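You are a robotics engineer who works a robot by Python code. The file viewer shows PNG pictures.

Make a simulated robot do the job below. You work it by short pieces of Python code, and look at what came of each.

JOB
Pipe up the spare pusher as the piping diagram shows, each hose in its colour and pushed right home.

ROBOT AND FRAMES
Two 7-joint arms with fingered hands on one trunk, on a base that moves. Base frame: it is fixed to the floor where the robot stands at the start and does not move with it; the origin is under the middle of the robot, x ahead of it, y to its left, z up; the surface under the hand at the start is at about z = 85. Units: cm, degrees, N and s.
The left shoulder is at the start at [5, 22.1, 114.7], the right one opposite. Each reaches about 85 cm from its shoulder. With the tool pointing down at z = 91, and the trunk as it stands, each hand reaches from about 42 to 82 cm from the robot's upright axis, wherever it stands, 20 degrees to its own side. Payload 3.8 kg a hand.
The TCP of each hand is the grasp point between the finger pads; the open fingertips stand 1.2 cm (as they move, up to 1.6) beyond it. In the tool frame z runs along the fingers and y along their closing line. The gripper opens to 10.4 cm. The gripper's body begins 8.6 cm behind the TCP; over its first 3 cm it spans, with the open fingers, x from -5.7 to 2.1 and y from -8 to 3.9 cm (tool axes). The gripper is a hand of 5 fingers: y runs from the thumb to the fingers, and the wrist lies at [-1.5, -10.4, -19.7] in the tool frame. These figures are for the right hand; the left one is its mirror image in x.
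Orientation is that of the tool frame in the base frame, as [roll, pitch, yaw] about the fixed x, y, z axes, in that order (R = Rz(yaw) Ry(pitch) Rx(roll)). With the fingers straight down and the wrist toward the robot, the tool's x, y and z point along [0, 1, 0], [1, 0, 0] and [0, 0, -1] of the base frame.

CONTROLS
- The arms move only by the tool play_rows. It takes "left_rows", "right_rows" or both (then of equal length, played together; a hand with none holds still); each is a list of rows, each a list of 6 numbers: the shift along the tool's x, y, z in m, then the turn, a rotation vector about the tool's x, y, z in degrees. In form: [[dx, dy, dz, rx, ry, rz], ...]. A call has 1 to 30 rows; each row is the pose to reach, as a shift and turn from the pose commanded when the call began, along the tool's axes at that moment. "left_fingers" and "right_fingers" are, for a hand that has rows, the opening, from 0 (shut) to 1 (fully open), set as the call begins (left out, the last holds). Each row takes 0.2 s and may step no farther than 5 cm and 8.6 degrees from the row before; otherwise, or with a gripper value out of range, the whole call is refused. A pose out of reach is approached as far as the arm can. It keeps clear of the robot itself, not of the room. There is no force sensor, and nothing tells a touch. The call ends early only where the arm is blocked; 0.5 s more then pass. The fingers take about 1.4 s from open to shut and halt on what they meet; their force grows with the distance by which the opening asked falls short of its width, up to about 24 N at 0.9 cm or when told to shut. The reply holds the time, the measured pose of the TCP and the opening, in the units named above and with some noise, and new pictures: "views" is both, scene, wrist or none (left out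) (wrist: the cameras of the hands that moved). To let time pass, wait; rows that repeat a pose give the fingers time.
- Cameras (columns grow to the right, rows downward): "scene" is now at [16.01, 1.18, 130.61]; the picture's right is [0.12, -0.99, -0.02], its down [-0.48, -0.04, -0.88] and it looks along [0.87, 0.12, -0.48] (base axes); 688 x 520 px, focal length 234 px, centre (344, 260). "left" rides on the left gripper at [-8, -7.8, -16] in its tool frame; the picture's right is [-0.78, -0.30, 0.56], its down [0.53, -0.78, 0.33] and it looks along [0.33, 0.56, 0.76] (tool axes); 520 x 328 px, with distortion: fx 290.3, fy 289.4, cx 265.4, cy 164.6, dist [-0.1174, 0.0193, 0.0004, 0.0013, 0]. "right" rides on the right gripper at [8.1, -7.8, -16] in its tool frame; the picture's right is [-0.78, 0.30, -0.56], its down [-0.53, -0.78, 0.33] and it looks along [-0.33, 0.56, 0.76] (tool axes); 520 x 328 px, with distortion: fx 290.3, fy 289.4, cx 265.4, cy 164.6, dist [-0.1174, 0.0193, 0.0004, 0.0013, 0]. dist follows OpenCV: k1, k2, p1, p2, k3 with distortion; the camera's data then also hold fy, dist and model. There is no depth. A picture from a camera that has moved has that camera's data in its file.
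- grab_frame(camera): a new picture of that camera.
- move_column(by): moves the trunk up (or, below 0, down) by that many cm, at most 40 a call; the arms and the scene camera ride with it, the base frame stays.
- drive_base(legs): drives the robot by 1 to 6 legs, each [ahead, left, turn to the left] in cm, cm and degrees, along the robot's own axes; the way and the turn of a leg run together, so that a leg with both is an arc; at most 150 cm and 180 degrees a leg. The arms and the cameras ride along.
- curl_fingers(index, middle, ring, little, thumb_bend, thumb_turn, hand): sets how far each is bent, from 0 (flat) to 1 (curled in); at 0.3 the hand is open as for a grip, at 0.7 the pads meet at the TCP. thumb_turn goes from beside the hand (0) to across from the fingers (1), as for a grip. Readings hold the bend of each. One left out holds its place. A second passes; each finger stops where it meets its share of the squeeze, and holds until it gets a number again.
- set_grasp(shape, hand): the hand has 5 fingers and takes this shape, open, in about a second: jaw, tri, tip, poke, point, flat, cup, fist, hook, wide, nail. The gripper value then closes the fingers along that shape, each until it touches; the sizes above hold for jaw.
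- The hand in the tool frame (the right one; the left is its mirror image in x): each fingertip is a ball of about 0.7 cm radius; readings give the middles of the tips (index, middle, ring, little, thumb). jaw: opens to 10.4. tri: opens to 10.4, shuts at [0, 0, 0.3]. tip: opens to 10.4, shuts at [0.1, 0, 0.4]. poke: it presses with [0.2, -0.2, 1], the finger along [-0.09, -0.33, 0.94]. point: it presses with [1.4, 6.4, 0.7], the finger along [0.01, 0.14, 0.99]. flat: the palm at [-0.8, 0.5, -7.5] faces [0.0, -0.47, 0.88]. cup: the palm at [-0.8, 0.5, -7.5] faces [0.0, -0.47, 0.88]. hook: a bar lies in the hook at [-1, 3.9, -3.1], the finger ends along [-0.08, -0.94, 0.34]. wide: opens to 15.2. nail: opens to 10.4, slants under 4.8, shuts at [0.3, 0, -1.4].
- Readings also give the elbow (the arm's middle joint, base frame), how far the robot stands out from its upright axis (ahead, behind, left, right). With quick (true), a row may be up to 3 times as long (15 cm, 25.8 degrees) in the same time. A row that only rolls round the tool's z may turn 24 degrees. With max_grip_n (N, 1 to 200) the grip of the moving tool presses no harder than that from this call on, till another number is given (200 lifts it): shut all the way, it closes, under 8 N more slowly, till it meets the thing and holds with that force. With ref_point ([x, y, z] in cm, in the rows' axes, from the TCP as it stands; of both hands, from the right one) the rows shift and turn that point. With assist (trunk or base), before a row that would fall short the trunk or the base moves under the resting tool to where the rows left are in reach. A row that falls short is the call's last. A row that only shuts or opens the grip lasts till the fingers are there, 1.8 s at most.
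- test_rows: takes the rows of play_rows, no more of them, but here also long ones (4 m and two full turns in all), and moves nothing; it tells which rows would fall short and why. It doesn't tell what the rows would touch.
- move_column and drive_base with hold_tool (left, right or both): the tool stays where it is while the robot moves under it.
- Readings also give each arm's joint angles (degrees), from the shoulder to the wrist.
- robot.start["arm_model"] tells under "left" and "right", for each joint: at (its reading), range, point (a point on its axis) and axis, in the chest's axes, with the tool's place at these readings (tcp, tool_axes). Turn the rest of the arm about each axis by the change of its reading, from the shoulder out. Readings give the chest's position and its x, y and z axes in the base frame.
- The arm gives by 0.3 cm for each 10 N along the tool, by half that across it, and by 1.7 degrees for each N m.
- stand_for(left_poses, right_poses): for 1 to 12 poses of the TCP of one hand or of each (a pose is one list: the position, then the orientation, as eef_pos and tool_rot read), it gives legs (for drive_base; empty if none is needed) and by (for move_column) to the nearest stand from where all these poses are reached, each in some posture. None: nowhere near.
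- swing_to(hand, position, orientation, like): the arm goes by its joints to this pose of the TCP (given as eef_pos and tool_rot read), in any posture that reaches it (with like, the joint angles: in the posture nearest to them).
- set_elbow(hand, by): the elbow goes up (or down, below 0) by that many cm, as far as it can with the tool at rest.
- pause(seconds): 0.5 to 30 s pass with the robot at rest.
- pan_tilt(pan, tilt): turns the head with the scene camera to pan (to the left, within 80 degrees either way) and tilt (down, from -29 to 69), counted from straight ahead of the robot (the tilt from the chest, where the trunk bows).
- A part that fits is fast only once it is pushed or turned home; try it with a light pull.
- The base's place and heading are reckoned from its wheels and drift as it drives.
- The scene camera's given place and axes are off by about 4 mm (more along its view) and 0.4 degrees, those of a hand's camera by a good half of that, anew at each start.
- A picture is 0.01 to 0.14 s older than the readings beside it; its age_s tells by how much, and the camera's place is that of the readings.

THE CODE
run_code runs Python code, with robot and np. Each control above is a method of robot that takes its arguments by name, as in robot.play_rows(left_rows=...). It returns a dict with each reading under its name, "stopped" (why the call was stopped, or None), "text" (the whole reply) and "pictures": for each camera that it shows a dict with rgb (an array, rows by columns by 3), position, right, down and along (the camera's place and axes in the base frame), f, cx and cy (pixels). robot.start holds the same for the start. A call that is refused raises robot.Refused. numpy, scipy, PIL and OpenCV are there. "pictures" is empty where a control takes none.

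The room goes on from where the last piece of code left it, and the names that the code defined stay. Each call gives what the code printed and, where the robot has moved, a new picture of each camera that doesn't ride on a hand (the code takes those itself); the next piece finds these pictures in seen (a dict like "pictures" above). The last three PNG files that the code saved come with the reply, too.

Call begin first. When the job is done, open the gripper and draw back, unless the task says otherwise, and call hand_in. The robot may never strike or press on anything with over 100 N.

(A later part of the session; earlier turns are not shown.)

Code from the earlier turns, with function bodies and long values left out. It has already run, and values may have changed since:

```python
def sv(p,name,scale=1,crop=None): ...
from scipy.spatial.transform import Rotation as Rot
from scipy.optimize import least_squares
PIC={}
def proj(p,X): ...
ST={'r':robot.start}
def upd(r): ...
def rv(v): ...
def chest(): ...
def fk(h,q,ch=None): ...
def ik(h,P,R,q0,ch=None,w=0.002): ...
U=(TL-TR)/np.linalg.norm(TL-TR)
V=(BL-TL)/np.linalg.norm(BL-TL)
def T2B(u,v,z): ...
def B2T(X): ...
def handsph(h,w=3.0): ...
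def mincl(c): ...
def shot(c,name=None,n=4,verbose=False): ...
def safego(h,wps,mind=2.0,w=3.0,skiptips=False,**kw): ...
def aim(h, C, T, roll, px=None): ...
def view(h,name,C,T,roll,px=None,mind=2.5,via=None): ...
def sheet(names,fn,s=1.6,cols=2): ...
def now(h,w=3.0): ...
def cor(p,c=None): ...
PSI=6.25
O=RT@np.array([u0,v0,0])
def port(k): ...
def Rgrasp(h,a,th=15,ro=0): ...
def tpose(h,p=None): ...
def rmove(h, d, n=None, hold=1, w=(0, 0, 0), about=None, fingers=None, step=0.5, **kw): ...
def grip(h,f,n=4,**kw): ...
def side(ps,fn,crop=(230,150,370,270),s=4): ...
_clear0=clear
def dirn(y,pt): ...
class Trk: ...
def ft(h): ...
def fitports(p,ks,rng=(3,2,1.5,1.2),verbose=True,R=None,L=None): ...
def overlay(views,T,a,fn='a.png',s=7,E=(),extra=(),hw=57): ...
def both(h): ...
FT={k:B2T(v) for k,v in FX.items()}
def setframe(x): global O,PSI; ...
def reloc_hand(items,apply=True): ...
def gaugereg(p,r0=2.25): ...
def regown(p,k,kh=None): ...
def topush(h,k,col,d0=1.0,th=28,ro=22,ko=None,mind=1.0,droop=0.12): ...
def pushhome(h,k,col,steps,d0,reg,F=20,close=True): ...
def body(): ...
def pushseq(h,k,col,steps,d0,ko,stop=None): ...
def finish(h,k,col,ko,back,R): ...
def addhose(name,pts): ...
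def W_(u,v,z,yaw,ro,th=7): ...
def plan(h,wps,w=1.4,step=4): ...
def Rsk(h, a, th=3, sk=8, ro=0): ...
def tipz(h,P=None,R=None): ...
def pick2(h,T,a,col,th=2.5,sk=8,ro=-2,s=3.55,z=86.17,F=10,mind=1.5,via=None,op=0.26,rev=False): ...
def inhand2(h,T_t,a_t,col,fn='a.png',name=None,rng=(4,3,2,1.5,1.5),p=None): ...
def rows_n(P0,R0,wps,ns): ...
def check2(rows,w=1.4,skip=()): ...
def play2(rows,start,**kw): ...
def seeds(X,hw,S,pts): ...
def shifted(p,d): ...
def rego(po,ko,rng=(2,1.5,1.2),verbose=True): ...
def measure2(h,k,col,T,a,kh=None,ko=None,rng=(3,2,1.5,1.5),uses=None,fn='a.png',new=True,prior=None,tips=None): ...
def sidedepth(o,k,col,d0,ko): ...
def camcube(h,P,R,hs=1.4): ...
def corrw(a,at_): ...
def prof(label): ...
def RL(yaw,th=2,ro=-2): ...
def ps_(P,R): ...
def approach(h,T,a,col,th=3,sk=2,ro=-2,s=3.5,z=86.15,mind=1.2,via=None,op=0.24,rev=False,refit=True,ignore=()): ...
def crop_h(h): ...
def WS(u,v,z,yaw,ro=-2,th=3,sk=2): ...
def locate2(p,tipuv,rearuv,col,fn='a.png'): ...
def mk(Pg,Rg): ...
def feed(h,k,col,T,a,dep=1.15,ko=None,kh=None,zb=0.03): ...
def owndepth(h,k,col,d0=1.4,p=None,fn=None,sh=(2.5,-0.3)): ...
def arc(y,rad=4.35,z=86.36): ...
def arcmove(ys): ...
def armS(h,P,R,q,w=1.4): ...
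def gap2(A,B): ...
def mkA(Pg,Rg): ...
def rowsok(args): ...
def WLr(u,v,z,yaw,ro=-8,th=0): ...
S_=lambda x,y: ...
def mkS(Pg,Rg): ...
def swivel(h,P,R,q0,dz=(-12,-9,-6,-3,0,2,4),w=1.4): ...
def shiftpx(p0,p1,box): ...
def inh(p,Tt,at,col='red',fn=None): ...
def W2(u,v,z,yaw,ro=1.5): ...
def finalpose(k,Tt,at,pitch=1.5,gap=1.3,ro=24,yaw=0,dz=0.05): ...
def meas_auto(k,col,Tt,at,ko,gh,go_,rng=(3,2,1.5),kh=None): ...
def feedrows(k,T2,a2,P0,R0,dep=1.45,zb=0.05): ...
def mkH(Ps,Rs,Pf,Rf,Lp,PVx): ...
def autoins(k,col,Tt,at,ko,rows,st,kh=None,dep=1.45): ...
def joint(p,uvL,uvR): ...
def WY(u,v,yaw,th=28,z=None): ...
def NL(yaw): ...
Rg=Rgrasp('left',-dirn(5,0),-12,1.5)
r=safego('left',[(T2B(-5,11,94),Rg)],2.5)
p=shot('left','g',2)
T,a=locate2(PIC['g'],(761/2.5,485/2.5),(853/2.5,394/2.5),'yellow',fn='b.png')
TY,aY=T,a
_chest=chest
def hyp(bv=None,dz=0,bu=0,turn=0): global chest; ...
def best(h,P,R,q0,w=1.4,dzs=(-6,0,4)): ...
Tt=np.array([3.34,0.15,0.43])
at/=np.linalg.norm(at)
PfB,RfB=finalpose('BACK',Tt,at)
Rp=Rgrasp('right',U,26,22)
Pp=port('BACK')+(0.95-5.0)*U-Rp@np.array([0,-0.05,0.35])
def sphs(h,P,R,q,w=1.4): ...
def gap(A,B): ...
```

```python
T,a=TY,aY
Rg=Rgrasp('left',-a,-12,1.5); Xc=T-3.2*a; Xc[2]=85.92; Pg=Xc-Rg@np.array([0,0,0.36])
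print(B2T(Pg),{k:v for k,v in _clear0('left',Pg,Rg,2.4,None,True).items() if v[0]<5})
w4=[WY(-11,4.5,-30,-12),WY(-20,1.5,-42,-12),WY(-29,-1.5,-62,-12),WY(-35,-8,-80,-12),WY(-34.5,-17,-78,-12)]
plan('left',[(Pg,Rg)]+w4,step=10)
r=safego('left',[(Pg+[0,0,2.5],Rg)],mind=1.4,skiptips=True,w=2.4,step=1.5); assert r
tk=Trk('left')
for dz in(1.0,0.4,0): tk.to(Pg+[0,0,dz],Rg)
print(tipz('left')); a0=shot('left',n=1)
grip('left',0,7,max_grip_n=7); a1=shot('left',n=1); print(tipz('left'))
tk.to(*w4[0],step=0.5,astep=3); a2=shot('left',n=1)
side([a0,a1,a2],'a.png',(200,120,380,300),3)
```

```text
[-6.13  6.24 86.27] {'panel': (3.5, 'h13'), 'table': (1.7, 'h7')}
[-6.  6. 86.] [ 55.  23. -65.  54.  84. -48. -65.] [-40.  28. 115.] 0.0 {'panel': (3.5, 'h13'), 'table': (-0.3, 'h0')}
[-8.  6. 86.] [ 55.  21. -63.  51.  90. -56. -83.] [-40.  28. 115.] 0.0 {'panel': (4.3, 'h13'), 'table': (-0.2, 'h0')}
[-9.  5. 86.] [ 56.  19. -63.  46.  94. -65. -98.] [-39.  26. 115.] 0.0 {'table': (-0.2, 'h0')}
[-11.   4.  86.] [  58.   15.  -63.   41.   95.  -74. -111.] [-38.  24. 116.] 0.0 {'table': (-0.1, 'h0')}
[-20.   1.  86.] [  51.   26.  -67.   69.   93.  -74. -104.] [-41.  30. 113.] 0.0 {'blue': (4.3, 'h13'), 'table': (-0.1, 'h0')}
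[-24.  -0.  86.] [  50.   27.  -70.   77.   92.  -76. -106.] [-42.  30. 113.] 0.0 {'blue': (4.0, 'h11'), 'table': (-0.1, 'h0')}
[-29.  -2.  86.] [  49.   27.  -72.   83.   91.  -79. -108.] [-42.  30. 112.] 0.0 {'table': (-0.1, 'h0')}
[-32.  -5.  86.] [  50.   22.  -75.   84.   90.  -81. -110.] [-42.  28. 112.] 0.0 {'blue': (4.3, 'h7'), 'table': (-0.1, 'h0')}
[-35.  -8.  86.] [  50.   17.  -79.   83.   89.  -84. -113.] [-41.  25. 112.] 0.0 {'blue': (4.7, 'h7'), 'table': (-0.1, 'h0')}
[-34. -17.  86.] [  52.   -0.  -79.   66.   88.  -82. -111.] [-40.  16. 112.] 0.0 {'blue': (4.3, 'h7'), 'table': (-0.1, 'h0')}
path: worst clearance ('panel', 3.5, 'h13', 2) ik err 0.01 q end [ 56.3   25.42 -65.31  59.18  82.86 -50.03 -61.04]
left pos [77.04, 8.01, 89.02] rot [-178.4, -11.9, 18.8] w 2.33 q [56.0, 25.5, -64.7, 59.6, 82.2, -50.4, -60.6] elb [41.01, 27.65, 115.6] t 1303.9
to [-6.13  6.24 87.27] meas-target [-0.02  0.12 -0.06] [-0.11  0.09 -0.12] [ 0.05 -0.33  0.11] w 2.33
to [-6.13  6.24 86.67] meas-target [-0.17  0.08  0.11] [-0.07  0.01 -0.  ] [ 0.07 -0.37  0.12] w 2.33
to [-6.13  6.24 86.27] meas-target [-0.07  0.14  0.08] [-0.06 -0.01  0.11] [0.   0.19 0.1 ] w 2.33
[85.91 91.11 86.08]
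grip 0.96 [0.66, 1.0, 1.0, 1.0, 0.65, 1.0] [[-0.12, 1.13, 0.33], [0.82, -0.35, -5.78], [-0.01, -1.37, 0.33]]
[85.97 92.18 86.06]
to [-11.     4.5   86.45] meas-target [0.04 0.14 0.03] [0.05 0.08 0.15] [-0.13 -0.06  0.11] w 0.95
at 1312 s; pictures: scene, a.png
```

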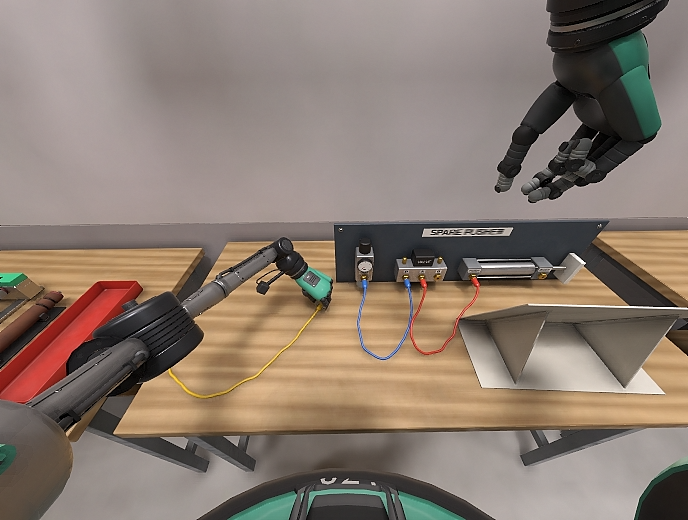

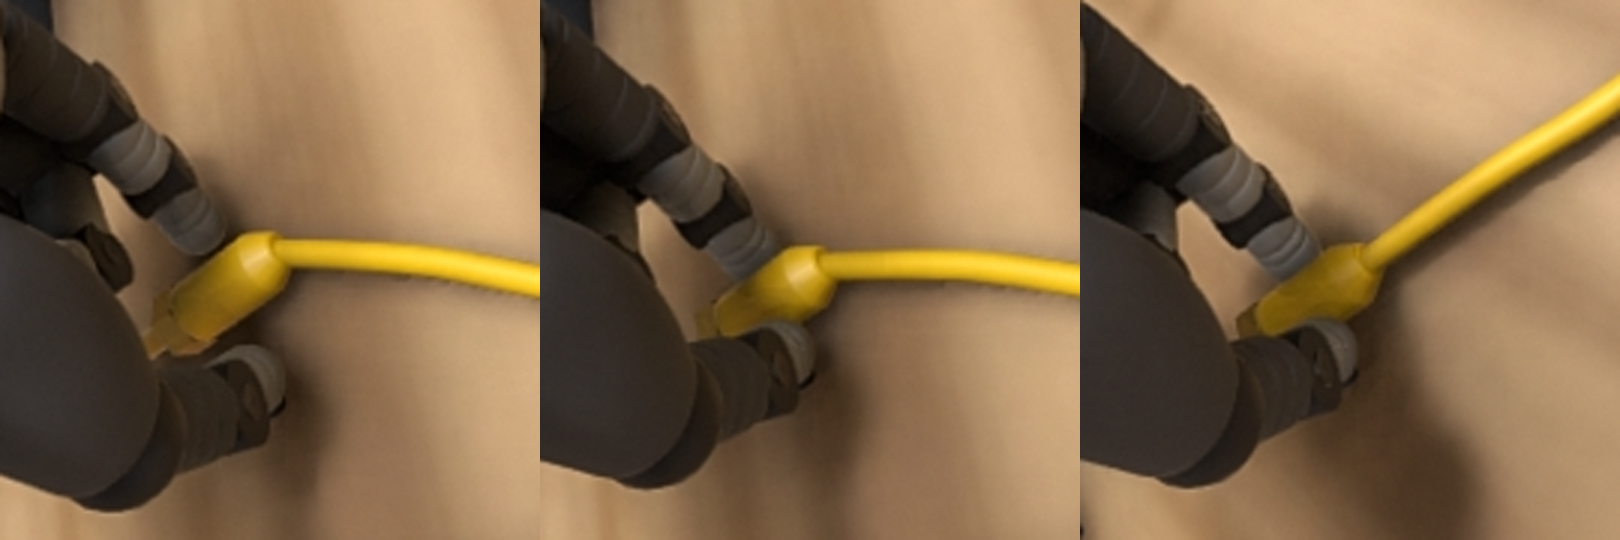

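```python
ss=[]
for w_ in [WY(-18,0.5,-38,-12),WY(-26,-1.5,-52,-12),WY(-33,-6.5,-66,-12)]:
    tk.to(*w_,step=0.7,astep=3); ss.append(shot('scene',n=1))
side(ss,'b.png',(110,280,400,460),1.9); sv(shot('left',n=1),'a.png',2); print(ft('left'))
```

```text
to [-18.     0.5   86.45] meas-target [-0.06  0.22 -0.14] [-0.03 -0.09 -0.05] [ 0.23 -0.18 -0.04] w 0.97
to [-26.    -1.5   86.45] meas-target [0.07 0.13 0.02] [-0.02 -0.08 -0.07] [-0.33  0.08 -0.21] w 0.97
to [-33.    -6.5   86.45] meas-target [ 0.05 -0.04  0.08] [-0.02 -0.02  0.09] [ 0.01 -0.11 -0.04] w 1.03
[[-0.12, 1.13, 0.33], [0.03, -1.27, 0.19]]
at 1321 s; pictures: scene, b.png, a.png
```

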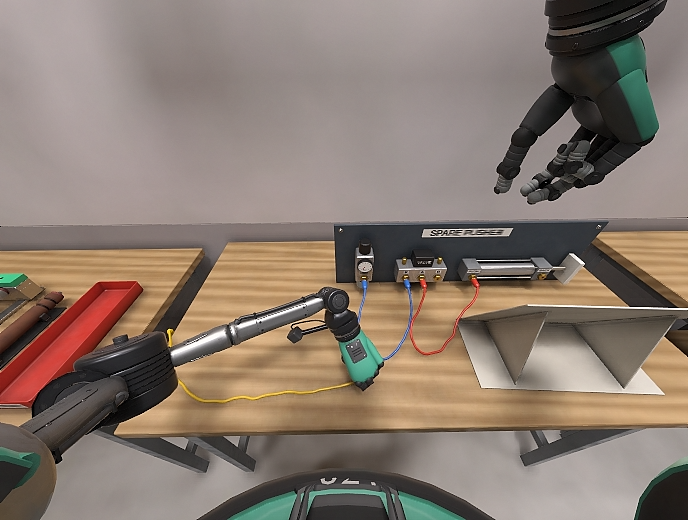

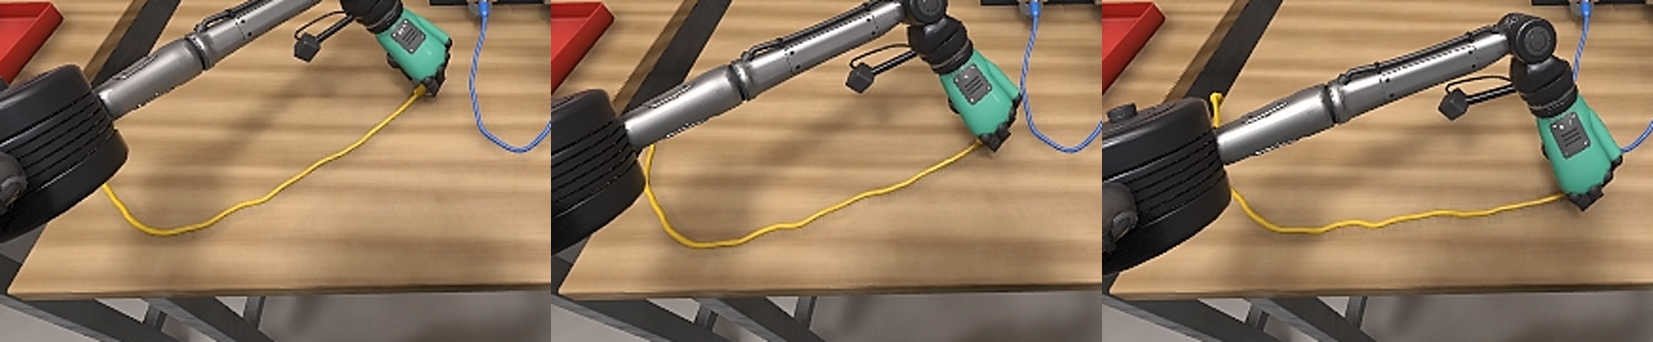

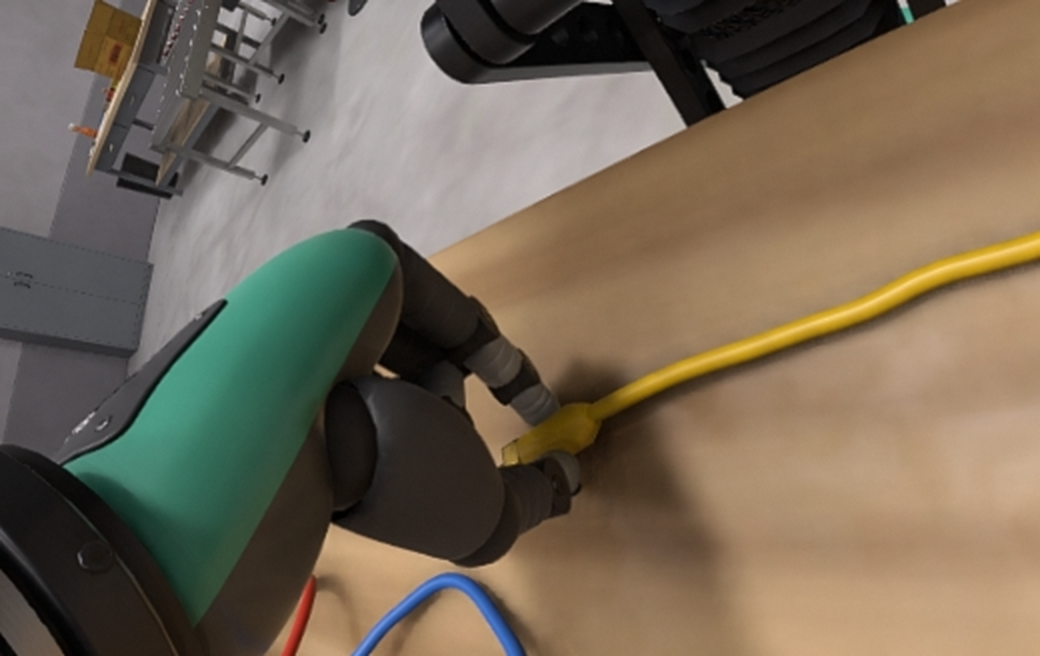

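```python
ws=[WY(-34.5,-13,-80,-12),WY(-35,-17.5,-88,-12),WY(-35,-22,-90,-12)]
plan('left',ws,step=6); ss=[]
for w_ in ws:
    tk.to(*w_,step=0.5,astep=3); ss.append(shot('scene',n=1)); print(ft('left'))
side(ss,'b.png',(130,280,430,460),1.85); sv(shot('left',n=1),'a.png',2)
```

```text
[-34. -10.  86.] [  50.   14.  -77.   80.   88.  -81. -108.] [-41.  24. 112.] 0.0 {'blue': (3.1, 'h7'), 'table': (-0.1, 'h0')}
[-34. -13.  86.] [  51.    7.  -79.   73.   88.  -84. -113.] [-41.  20. 112.] 0.0 {'blue': (3.2, 'h7'), 'table': (-0.1, 'h0')}
[-35. -18.  86.] [  53.   -5.  -81.   60.   88.  -87. -120.] [-40.  14. 113.] 0.0 {'blue': (4.8, 'h8'), 'table': (-0.1, 'h0')}
[-35. -22.  86.] [  55.  -18.  -81.   43.   88.  -87. -126.] [-42.   8. 115.] 0.0 {'table': (-0.1, 'h0')}
to [-34.5  -13.    86.45] meas-target [-0.06  0.19  0.06] [0.01 0.1  0.07] [0.03 0.39 0.02] w 1.0
[[-0.12, 1.13, 0.33], [-0.13, -1.29, 0.37]]
to [-35.   -17.5   86.45] meas-target [0.04 0.09 0.05] [ 0.01 -0.1   0.13] [-0.08  0.13 -0.21] w 1.07
[[-0.12, 1.13, 0.33], [0.0, -1.27, 0.22]]
to [-35.   -22.    86.45] meas-target [ 0.08 -0.02  0.12] [ 0.1  -0.1   0.12] [-0.05 -0.14 -0.23] w 1.06
[[-0.12, 1.13, 0.33], [0.0, -1.27, 0.22]]
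at 1329 s; pictures: scene, b.png, a.png
```

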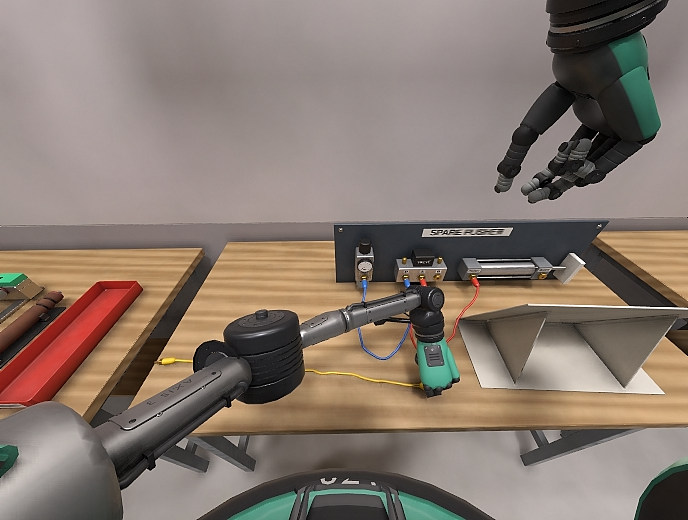

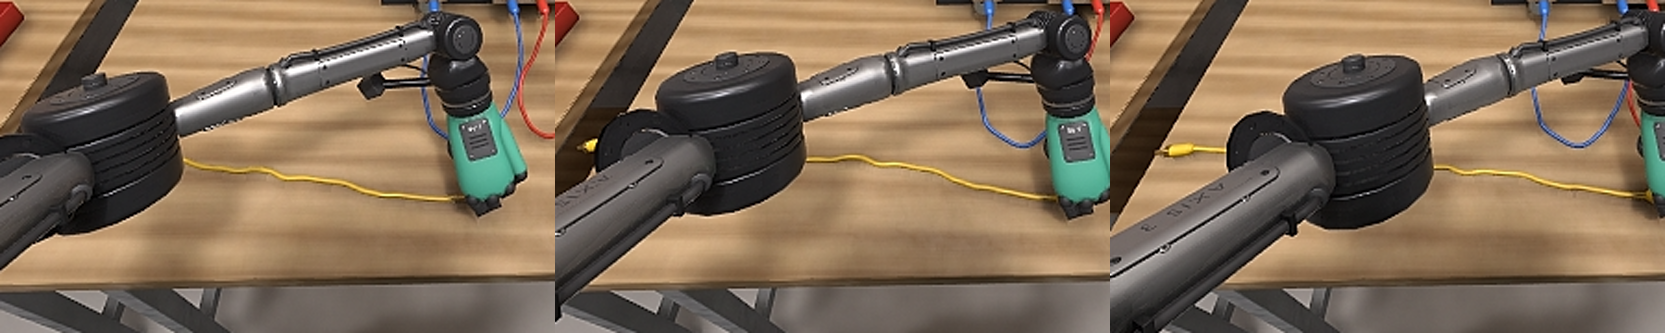

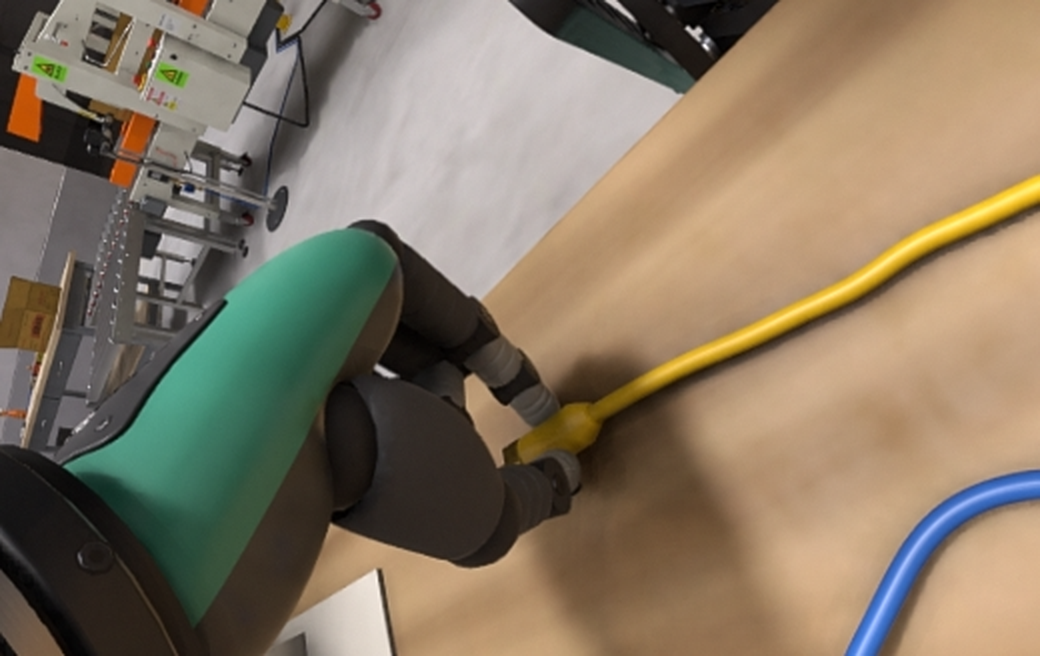

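```python
tk.to(*WY(-34.2,-22,-68,-12),step=0.4,astep=2)
grip('left',0.26,5); rmove('left',[0,0,4],step=0.8)
wl=[(T2B(-30,-5,100),NL(-20)),(T2B(-24,14,106),NL(60)),(T2B(-22,26,110),NL(90))]
plan('left',wl,step=12)
r=safego('left',wl,3); assert r
s=shot('scene','sc',3); sv(s,'b.png',3.5,(130,240,530,440)); now('right')
```

```text
to [-34.2  -22.    86.45] meas-target [ 0.14  0.02 -0.01] [ 0.02 -0.07  0.06] [-0.13 -0.05  0.  ] w 1.06
grip 2.96 [0.59, 0.93, 0.95, 0.96, 0.59, 1.0] [[-0.09, 2.16, 0.37], [0.97, -0.46, -4.81], [0.01, -2.07, 0.29]]
rmove left asked [0. 0. 4.] got [-0.21 -0.05  3.93] rot [-0.1  -0.08 -0.  ] at [-34.27 -22.05  90.37] w 2.96
[-33. -18.  93.] [ 60.   6. -82.  78.  94. -71. -84.] [-38.  20. 116.] 0.0 {}
[-32. -14.  95.] [ 61.  16. -80.  88.  94. -70. -71.] [-38.  24. 116.] 0.0 {}
[-31.  -9.  98.] [ 62.  25. -78.  96.  94. -69. -58.] [-39.  29. 118.] 0.0 {}
[-30.  -5. 100.] [ 63.  33. -75. 103.  94. -69. -47.] [-40.  33. 119.] 0.0 {}
[-29.  -2. 101.] [ 62.  41. -74. 109.  90. -64. -35.] [-42.  37. 120.] 0.0 {}
[-28.   1. 102.] [ 61.  49. -72. 115.  86. -60. -23.] [-44.  40. 121.] 0.0 {}
[-27.   5. 103.] [ 61.  56. -70. 120.  81. -58. -10.] [-46.  42. 122.] 0.0 {}
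[-26.   8. 104.] [ 60.  63. -68. 124.  75. -56.   4.] [-49.  44. 123.] 0.0 {}
[-25.  11. 105.] [ 60.  68. -67. 127.  69. -57.  18.] [-51.  46. 124.] 0.0 {}
[-24.  14. 106.] [ 60.  72. -65. 129.  63. -59.  31.] [-52.  47. 126.] 0.0 {}
[-23.  18. 107.] [ 60.  77. -64. 130.  63. -60.  38.] [-55.  48. 127.] 0.0 {}
[-23.  22. 109.] [ 61.  82. -63. 130.  63. -62.  44.] [-56.  48. 128.] 0.0 {}
[-22.  26. 110.] [ 62.  86. -61. 128.  63. -64.  50.] [-58.  49. 129.] 0.0 {}
path: worst clearance ('table', 5.3, 'h0', 0) ik err 0.01 q end [ 62.62  85.56 -62.05 128.44  62.83 -64.42  49.82]
left pos [59.14, 25.96, 109.99] rot [-179.0, 1.9, 96.1] w 2.96 q [62.0, 85.7, -61.0, 128.9, 63.0, -64.8, 50.0] elb [21.21, 44.5, 129.51] t 1341.7
  now [-29.73 -24.04 132.79] {'panel': (35.9, 'h0'), 'reg': (38.7, 'h2'), 'valve': (39.9, 'h0'), 'cyl': (44.9, 'h0'), 'stand': (21.8, 'h1'), 'blue': (43.0, 'h0'), 'red': (42.2, 'h0'), 'table': (45.9, 'h1'), 'wall': (43.1, 'h22'), 'arm': (35.6, '8-22')}
at 1342 s; pictures: scene, b.png
```

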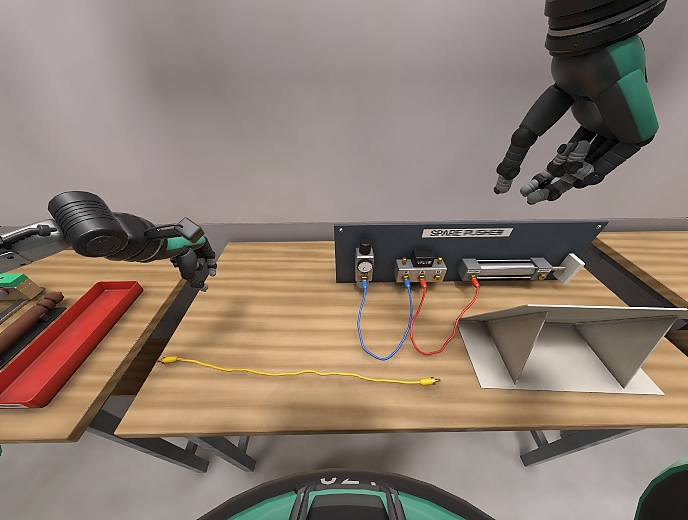

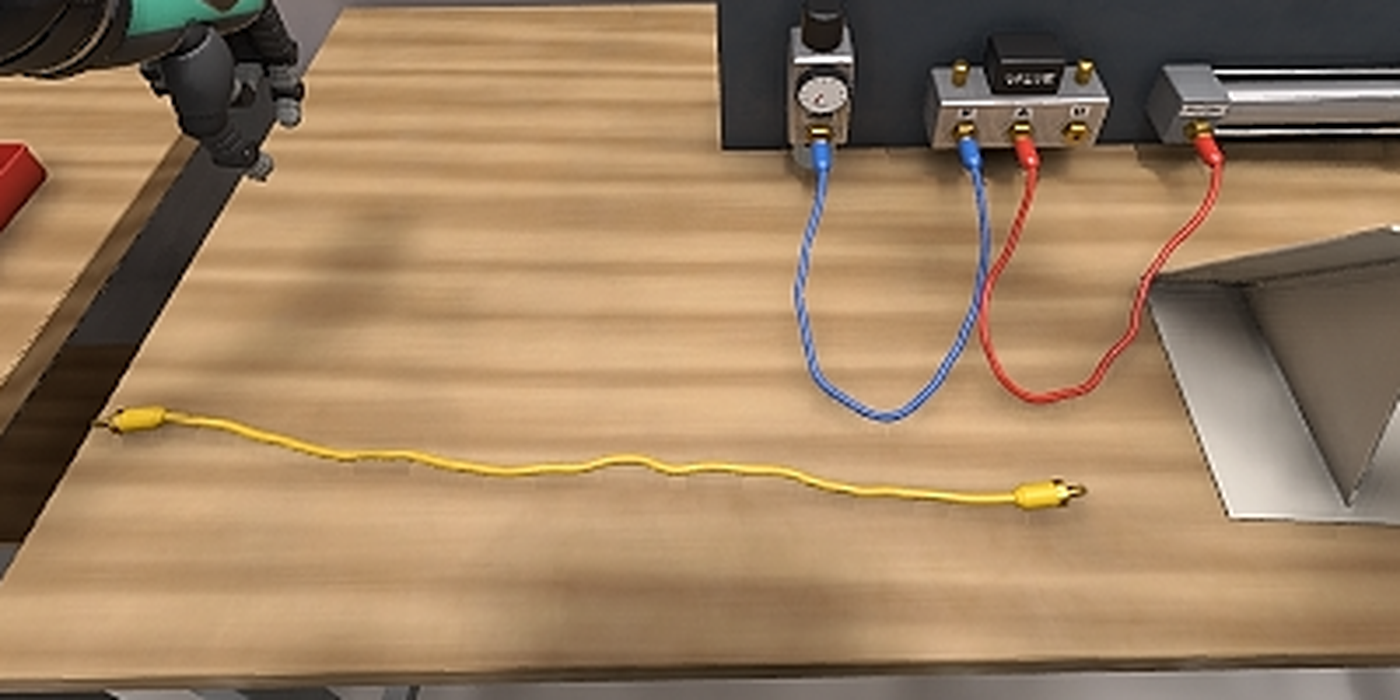

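```python
r=upd(robot.move_column(by=4))
r=upd(robot.drive_base(legs=[[0,-21,0]])); print(r['robot x, y, heading'],B2T(np.r_[r['robot x, y, heading'][:2],0]),r['chest position'],r['trunk travel left (down, up)']); now('left'); now('right')
pa=view('left','M1',(-26,-14,116),(-6,-38,97),105,(380,130))
r=safego('right',[W_(-16,-58,118,0,18),W_(-16,-62,108,0,20)],3); assert r
upd(robot.pause(seconds=0.5)); pr=shot('right','M0',2); now('right')
sheet(['M1','M0'],'a.png')
```

```text
[20.56, -27.54, 5.2] [-66.1  -23.21   0.  ] [17.94, -28.1, 134.32] [-41.3, 4.4]
  now [-22.84   4.65 114.21] {'panel': (19.9, 'h3'), 'reg': (20.4, 'h0'), 'valve': (32.1, 'h0'), 'cyl': (49.9, 'h0'), 'stand': (34.7, 'h22'), 'blue': (25.5, 'h0'), 'red': (34.9, 'h0'), 'table': (27.8, 'h1'), 'wall': (40.6, 'h5'), 'arm': (35.8, '22-21')}
  now [-30.24 -45.34 136.78] {'panel': (38.9, 'h0'), 'reg': (51.5, 'h2'), 'valve': (45.7, 'h0'), 'cyl': (46.0, 'h0'), 'stand': (23.8, 'h1'), 'blue': (52.1, 'h2'), 'red': (46.9, 'h0'), 'table': (49.9, 'h1'), 'wall': (43.6, 'h22'), 'arm': (35.6, '8-22')}
path: worst clearance ('reg', 4.8, 'h11', 9) ik err 0.03 q end [ 42.64  46.05 -60.43  97.77  58.17 -21.59  17.8 ]
left pos [74.06, -17.27, 103.4] rot [153.4, 16.2, 58.8] w 2.96 q [42.0, 45.9, -59.8, 97.7, 58.4, -21.8, 17.2] elb [33.84, 15.01, 118.89] t 1348.1
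path: worst clearance ('stand', 8.8, 'h11', 13) ik err 0.0 q end [ 115.3    58.7  -130.84   92.12  -95.97   74.12  -55.25]
right pos [74.59, -61.04, 108.11] rot [-160.2, -6.5, 3.6] w 2.53 q [111.4, 60.8, -124.1, 92.1, -98.8, 77.7, -55.9] elb [41.97, -72.7, 138.2] t 1351.4
  now [-15.93 -62.26 108.07] {'panel': (14.2, 'h0'), 'reg': (49.1, 'h7'), 'valve': (30.0, 'h2'), 'cyl': (12.9, 'h3'), 'stand': (8.9, 'h11'), 'blue': (40.5, 'h2'), 'red': (23.3, 'h2'), 'table': (20.9, 'h1'), 'wall': (29.3, 'h22'), 'arm': (38.6, '7-0')}
at 1352 s; pictures: scene, a.png
```

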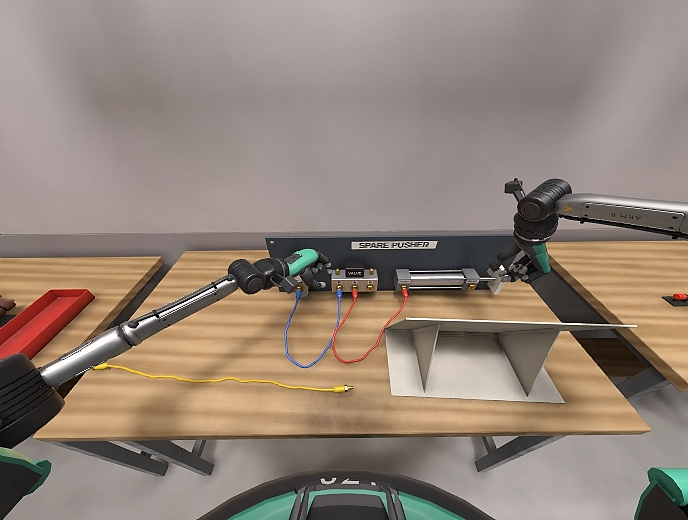

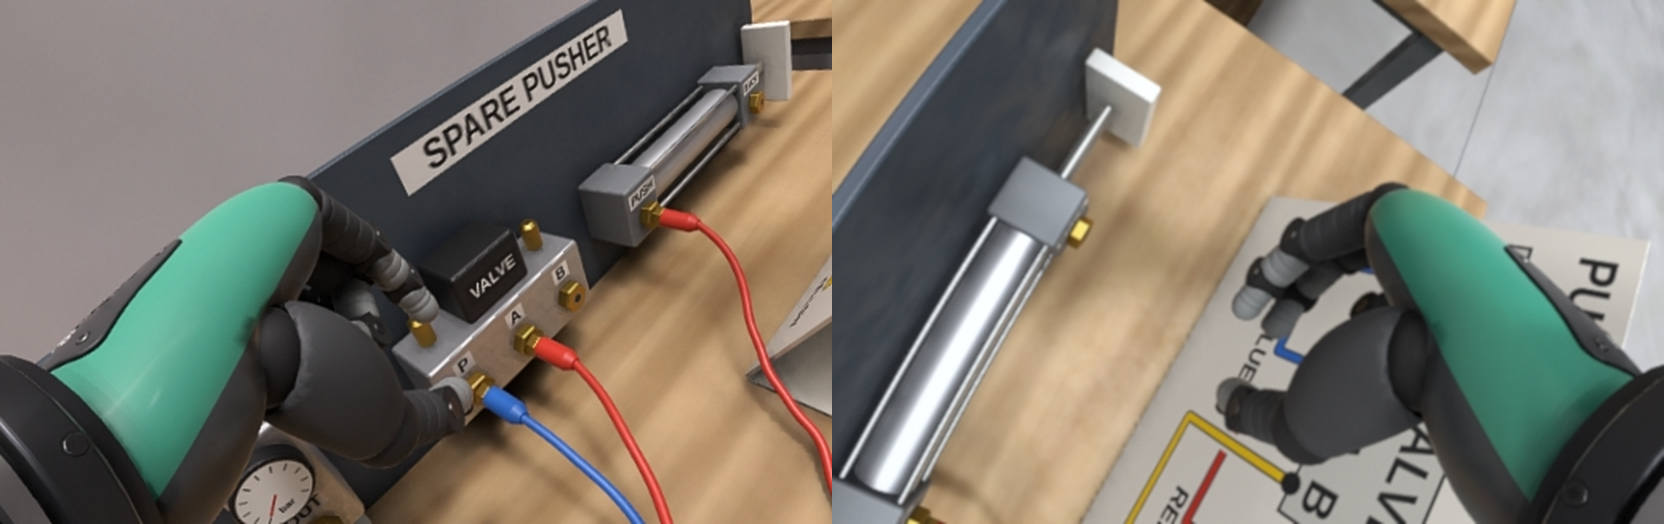

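```python
pc=cor(pa)
for k,uv in [('B',(576/1.6,298/1.6)),('lTL',(391/1.6,158/1.6)),('lBL',(408/1.6,196/1.6)),('lTR',(620/1.6,10/1.6)),('lBR',(627/1.6,42/1.6)),('BACK',(759/1.6,101/1.6))]:
    print(k,np.round(uv,1),proj(pc,T2B(*FT[k])))
obs=[('B',(576,298)),('lTL',(391,158)),('lBL',(408,196)),('lTR',(620,10)),('lBR',(627,42)),('BACK',(759,101))]
f=lambda x:np.concatenate([proj(pc,np.r_[x[:2],0]+rv([0,0,x[2]])@FT[k])-np.array(uv)/1.6 for k,uv in obs])
so=least_squares(f,np.r_[O[:2],PSI]); print(so.x,so.fun.round(1)); setframe(so.x)
reloc_hand([(pa,['B','lTL','lBL','lBR'])],apply=False)
q=fitports(cor(pr),['BACK'],rng=(6,4,3,2,1.5)); q=fitports(cor(pa),['BACK'],rng=(4,3,2,1.5))
```

```text
B [360.  186.2] [358.08 187.42]
lTL [244.4  98.8] [240.25 100.39]
lBL [255.  122.5] [251.82 123.83]
lTR [387.5   6.2] [385.05   6.52]
lBR [391.9  26.2] [389.95  25.33]
BACK [474.4  63.1] [474.14  63.82]
[83.53  2.23  6.38] [ 0.9 -0.1 -0.9  0.2 -0.   0.  -0.8 -0.5 -0.3 -1.7  0.6 -0.1]
frame [83.53  2.23  6.38] -> [83.68  2.2   6.19] res [0.  0.2 0.2 0.1 0.2 0.1 0.  0.3] [['B', 'lTL', 'lBL', 'lBR']]
port offset px [1.88 1.63] grow 0.19 n 42 mad 0.19
port offset px [0.46 0.43] grow 0.08 n 26 mad 0.09
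at 1352 s; pictures: b.png
```

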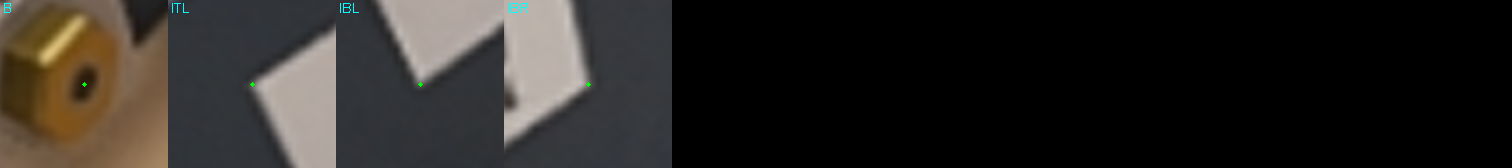

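```python
setframe([83.68,2.2,6.19])
PfB,RfB=finalpose('BACK',Tt,at)
plan('right',[(PfB+[0,0,6]-2*U,RfB),(PfB,RfB)],step=5)
qa=ik('right',PfB,RfB,ST['r']['right_joint angles'],w=0.01)[0]; SA=sphs('right',PfB,RfB,qa)
Rp=Rgrasp('right',U,26,22); Pp=port('BACK')+(0.95-5.0)*U-Rp@np.array([0,-0.05,0.35]); SP=sphs('right',Pp,Rp,ik('right',Pp,Rp,qa,w=0.01)[0])
for Cc in [(-10,-31,106),(-10,-33,106),(-11,-32,104)]:
  for px in((400,130),(420,100)):
    for roll in(205,215,225):
        P,R=aim('left',T2B(*Cc),port('BACK')-1.5*U,roll,px)
        q,e,ea=ik('left',P,R,[52,-5,-50,50,95,-55,145],w=0.003); S=sphs('left',P,R,q)
        print(Cc,px,roll,B2T(P).round(0),q.round(0),round(e+ea,1),{k:v for k,v in _clear0('left',P,R,2,q).items() if v[0]<5},round(gap(S,SA),1),round(gap(S,SP),1))
```

```text
[-15. -63. 105.] [ 107.   59. -124.   85.  -97.   72.  -61.] [-48. -69. 137.] 0.0 {}
[-14. -64. 102.] [ 101.   56. -124.   78.  -94.   68.  -66.] [-47. -68. 136.] 0.0 {}
[-13. -65.  99.] [  96.   52. -123.   70.  -91.   64.  -73.] [-46. -67. 134.] 0.0 {'cyl': (4.5, 'h5')}
[-12. -65.  96.] [  91.   48. -122.   63.  -89.   60.  -75.] [-44. -66. 133.] 0.0 {'panel': (4.2, 'h22'), 'cyl': (3.5, 'h5')}
[-11. -65.  93.] [  85.   44. -121.   54.  -87.   58.  -77.] [-43. -64. 130.] 0.0 {'panel': (1.3, 'h22'), 'cyl': (2.3, 'h14')}
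(-10, -31, 106) (400, 130) 205 [-14. -50. 107.] [ 53. -10. -51.  43.  97. -57. 160.] 0.0 {} 8.4 6.5
(-10, -31, 106) (400, 130) 215 [-15. -50. 106.] [ 51.  -8. -53.  49.  95. -56. 154.] 0.0 {'stand': (3.7, 'h16')} 9.3 6.9
(-10, -31, 106) (400, 130) 225 [-16. -49. 105.] [ 49.  -6. -54.  52.  93. -55. 146.] 0.0 {'stand': (2.3, 'h16')} 10.2 7.8
(-10, -31, 106) (420, 100) 205 [-14. -50. 109.] [ 52.  -9. -48.  45. 101. -59. 157.] 0.0 {} 7.6 5.9
(-10, -31, 106) (420, 100) 215 [-16. -50. 108.] [ 49.  -7. -49.  50.  99. -58. 150.] 0.0 {'stand': (4.0, 'h13')} 8.8 6.1
(-10, -31, 106) (420, 100) 225 [-17. -49. 107.] [ 47.  -5. -51.  53.  97. -58. 142.] 0.0 {'stand': (2.3, 'h13')} 9.7 6.9
(-10, -33, 106) (400, 130) 205 [-13. -52. 107.] [ 57. -16. -50.  33.  97. -57. 160.] 0.0 {} 6.7 5.1
(-10, -33, 106) (400, 130) 215 [-15. -52. 106.] [ 54. -13. -52.  41.  95. -56. 154.] 0.0 {'stand': (3.7, 'h16')} 7.6 5.4
(-10, -33, 106) (400, 130) 225 [-16. -52. 105.] [ 51. -10. -54.  45.  92. -54. 147.] 0.0 {'stand': (2.7, 'h16')} 8.5 6.3
(-10, -33, 106) (420, 100) 205 [-13. -52. 109.] [ 55. -15. -47.  36. 101. -58. 157.] 0.0 {} 5.7 4.4
(-10, -33, 106) (420, 100) 215 [-15. -52. 108.] [ 52. -12. -49.  43.  99. -57. 151.] 0.0 {'stand': (4.0, 'h16')} 6.9 4.4
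(-10, -33, 106) (420, 100) 225 [-17. -51. 107.] [ 50. -10. -51.  47.  97. -57. 143.] 0.0 {'stand': (2.4, 'h16')} 7.8 5.1
(-11, -32, 104) (400, 130) 205 [-14. -51. 106.] [ 50. -11. -50.  43.  97. -54. 156.] 0.0 {'valve': (4.4, 'h22'), 'stand': (3.8, 'h16')} 8.3 6.1
(-11, -32, 104) (400, 130) 215 [-16. -51. 105.] [ 48.  -9. -52.  47.  95. -52. 150.] 0.0 {'valve': (4.4, 'h22'), 'stand': (2.6, 'h16')} 9.2 6.6
(-11, -32, 104) (400, 130) 225 [-17. -51. 104.] [ 46.  -7. -54.  50.  93. -51. 142.] 0.0 {'valve': (4.4, 'h22'), 'stand': (0.9, 'h16')} 10.1 7.6
(-11, -32, 104) (420, 100) 205 [-15. -51. 108.] [ 49. -11. -47.  45. 101. -56. 153.] 0.0 {'valve': (4.3, 'h22'), 'stand': (4.2, 'h16')} 7.4 5.3
(-11, -32, 104) (420, 100) 215 [-16. -51. 107.] [ 46.  -9. -49.  49.  99. -55. 145.] 0.0 {'valve': (4.3, 'h22'), 'stand': (2.4, 'h16')} 8.6 5.6
(-11, -32, 104) (420, 100) 225 [-18. -50. 105.] [ 44.  -7. -50.  52.  97. -54. 137.] 0.0 {'valve': (4.3, 'h22'), 'stand': (1.0, 'h16')} 9.6 6.6
at 1352 s; pictures: none, as the robot has not moved
```

```python
PVK,RVK=aim('left',T2B(-10,-32,106),port('BACK')-1.5*U,212,(400,130))
grip('right',0.12,3)
r=safego('right',[(PfB+[0,0,6]-2*U,RfB),(PfB,RfB)],1.0,w=1.4,step=2); assert r
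wl=[(PVK+V*30+[0,0,5]-5*U,RVK),(PVK+V*12+[0,0,2],RVK),(PVK,RVK)]
plan('left',wl,step=10)
r=safego('left',wl,3); assert r
upd(robot.pause(seconds=0.5)); gh=shot('right','gh',1); go_=shot('left','go',1); now('right',1.4); now('left')
qh=fitports(cor(gh),['BACK'],rng=(6,4,3,2,1.5)); qo=fitports(cor(go_),['BACK'],rng=(4,3,2,1.5))
overlay([qh,qo],port('BACK')-1.3*U,U,'a.png'); sv(go_,'b.png',2); print(camcube('right',*tpose('right'))[:,2].min())
```

```text
grip 1.25 [0.66, 0.66, 0.95, 0.96, 0.66, 1.0] [[0.83, 1.27, 0.34], [-0.85, 1.24, 0.4], [0.01, -1.38, 0.3]]
path: worst clearance ('panel', 1.3, 'h22', 6) ik err 0.01 q end [  85.35   43.51 -121.43   54.43  -86.95   57.59  -77.41]
right pos [80.35, -63.63, 92.64] rot [-156.4, -4.1, 8.2] w 1.25 q [84.9, 43.9, -120.2, 55.0, -88.4, 58.2, -76.9] elb [48.29, -65.9, 130.5] t 1356.5
[-12. -19. 104.] [ 45.  49. -65. 100.  60. -14.   6.] [-48.  19. 120.] 0.0 {}
[-13. -19. 105.] [ 55.  53. -80. 101.  58.  -2.   1.] [-47.  20. 123.] 0.0 {}
[-14. -19. 105.] [ 63.  54. -91. 102.  50.   7.   0.] [-46.  21. 125.] 0.0 {}
[-14. -19. 106.] [ 67.  54. -96. 101.  41.  15.  -3.] [-46.  21. 126.] 0.0 {}
[-15. -19. 107.] [  70.   55. -100.  100.   32.   21.   -7.] [-46.  21. 127.] 0.0 {}
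[-16. -20. 107.] [  72.   54. -102.   99.   24.   27.  -12.] [-46.  21. 127.] 0.0 {}
[-16. -20. 108.] [  74.   54. -104.   98.   17.   31.  -17.] [-45.  21. 128.] 0.0 {}
[-17. -20. 109.] [  76.   54. -105.   97.   10.   36.  -22.] [-45.  21. 128.] 0.0 {}
[-18. -20. 109.] [  78.   53. -106.   96.    2.   39.  -28.] [-45.  21. 129.] 0.0 {}
[-18. -21. 110.] [  81.   53. -107.   96.   -5.   42.  -34.] [-44.  20. 130.] 0.0 {}
[-19. -21. 111.] [  84.   52. -108.   96.  -12.   44.  -40.] [-44.  20. 131.] 0.0 {}
[-20. -21. 111.] [  87.   52. -109.   97.  -19.   45.  -45.] [-44.  20. 132.] 0.0 {}
[-17. -30. 110.] [  84.   36. -107.   87.  -18.   39.  -43.] [-39.  14. 130.] 0.0 {}
[-15. -39. 108.] [  80.   18. -106.   70.  -17.   39.  -42.] [-36.   5. 128.] 0.0 {}
[-15. -45. 107.] [  78.    7. -105.   60.  -16.   38.  -41.] [-36.  -0. 127.] 0.0 {}
[-15. -51. 106.] [  75.   -6. -105.   44.  -16.   40.  -41.] [-37.  -7. 126.] 0.0 {'stand': (4.0, 'h16')}
path: worst clearance ('stand', 4.0, 'h16', 33) ik err 0.07 q end [  76.32   -6.63 -107.44   43.58  -12.11   39.99  -42.56]
left pos [74.81, -50.15, 106.5] rot [-88.6, -45.3, -153.4] w 2.96 q [77.6, -7.3, -111.0, 43.1, -6.1, 40.1, -45.5] elb [47.97, -9.09, 126.58] t 1366.5
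  now [-10.6  -65.07  92.81] {'panel': (1.4, 'h22'), 'reg': (48.2, 'h21'), 'valve': (28.4, 'h8'), 'cyl': (2.4, 'h14'), 'stand': (6.5, 'h11'), 'blue': (39.7, 'h8'), 'red': (19.2, 'h7'), 'table': (5.9, 'h1'), 'wall': (23.3, 'h22'), 'arm': (7.9, '21-2')}
  now [-14.45 -51.1  106.5 ] {'panel': (6.3, 'h22'), 'reg': (17.1, 'h22'), 'valve': (5.1, 'h22'), 'cyl': (11.7, 'h22'), 'stand': (4.1, 'h16'), 'blue': (12.9, 'h22'), 'red': (10.6, 'h22'), 'table': (16.6, 'h5'), 'wall': (29.3, 'h22'), 'arm': (7.9, '2-21')}
port offset px [2.   4.42] grow 0.3 n 49 mad 0.16
port offset px [-3.04 -0.26] grow 0.1 n 46 mad 0.16
110.71656966337586
at 1367 s; pictures: scene, a.png, b.png
```

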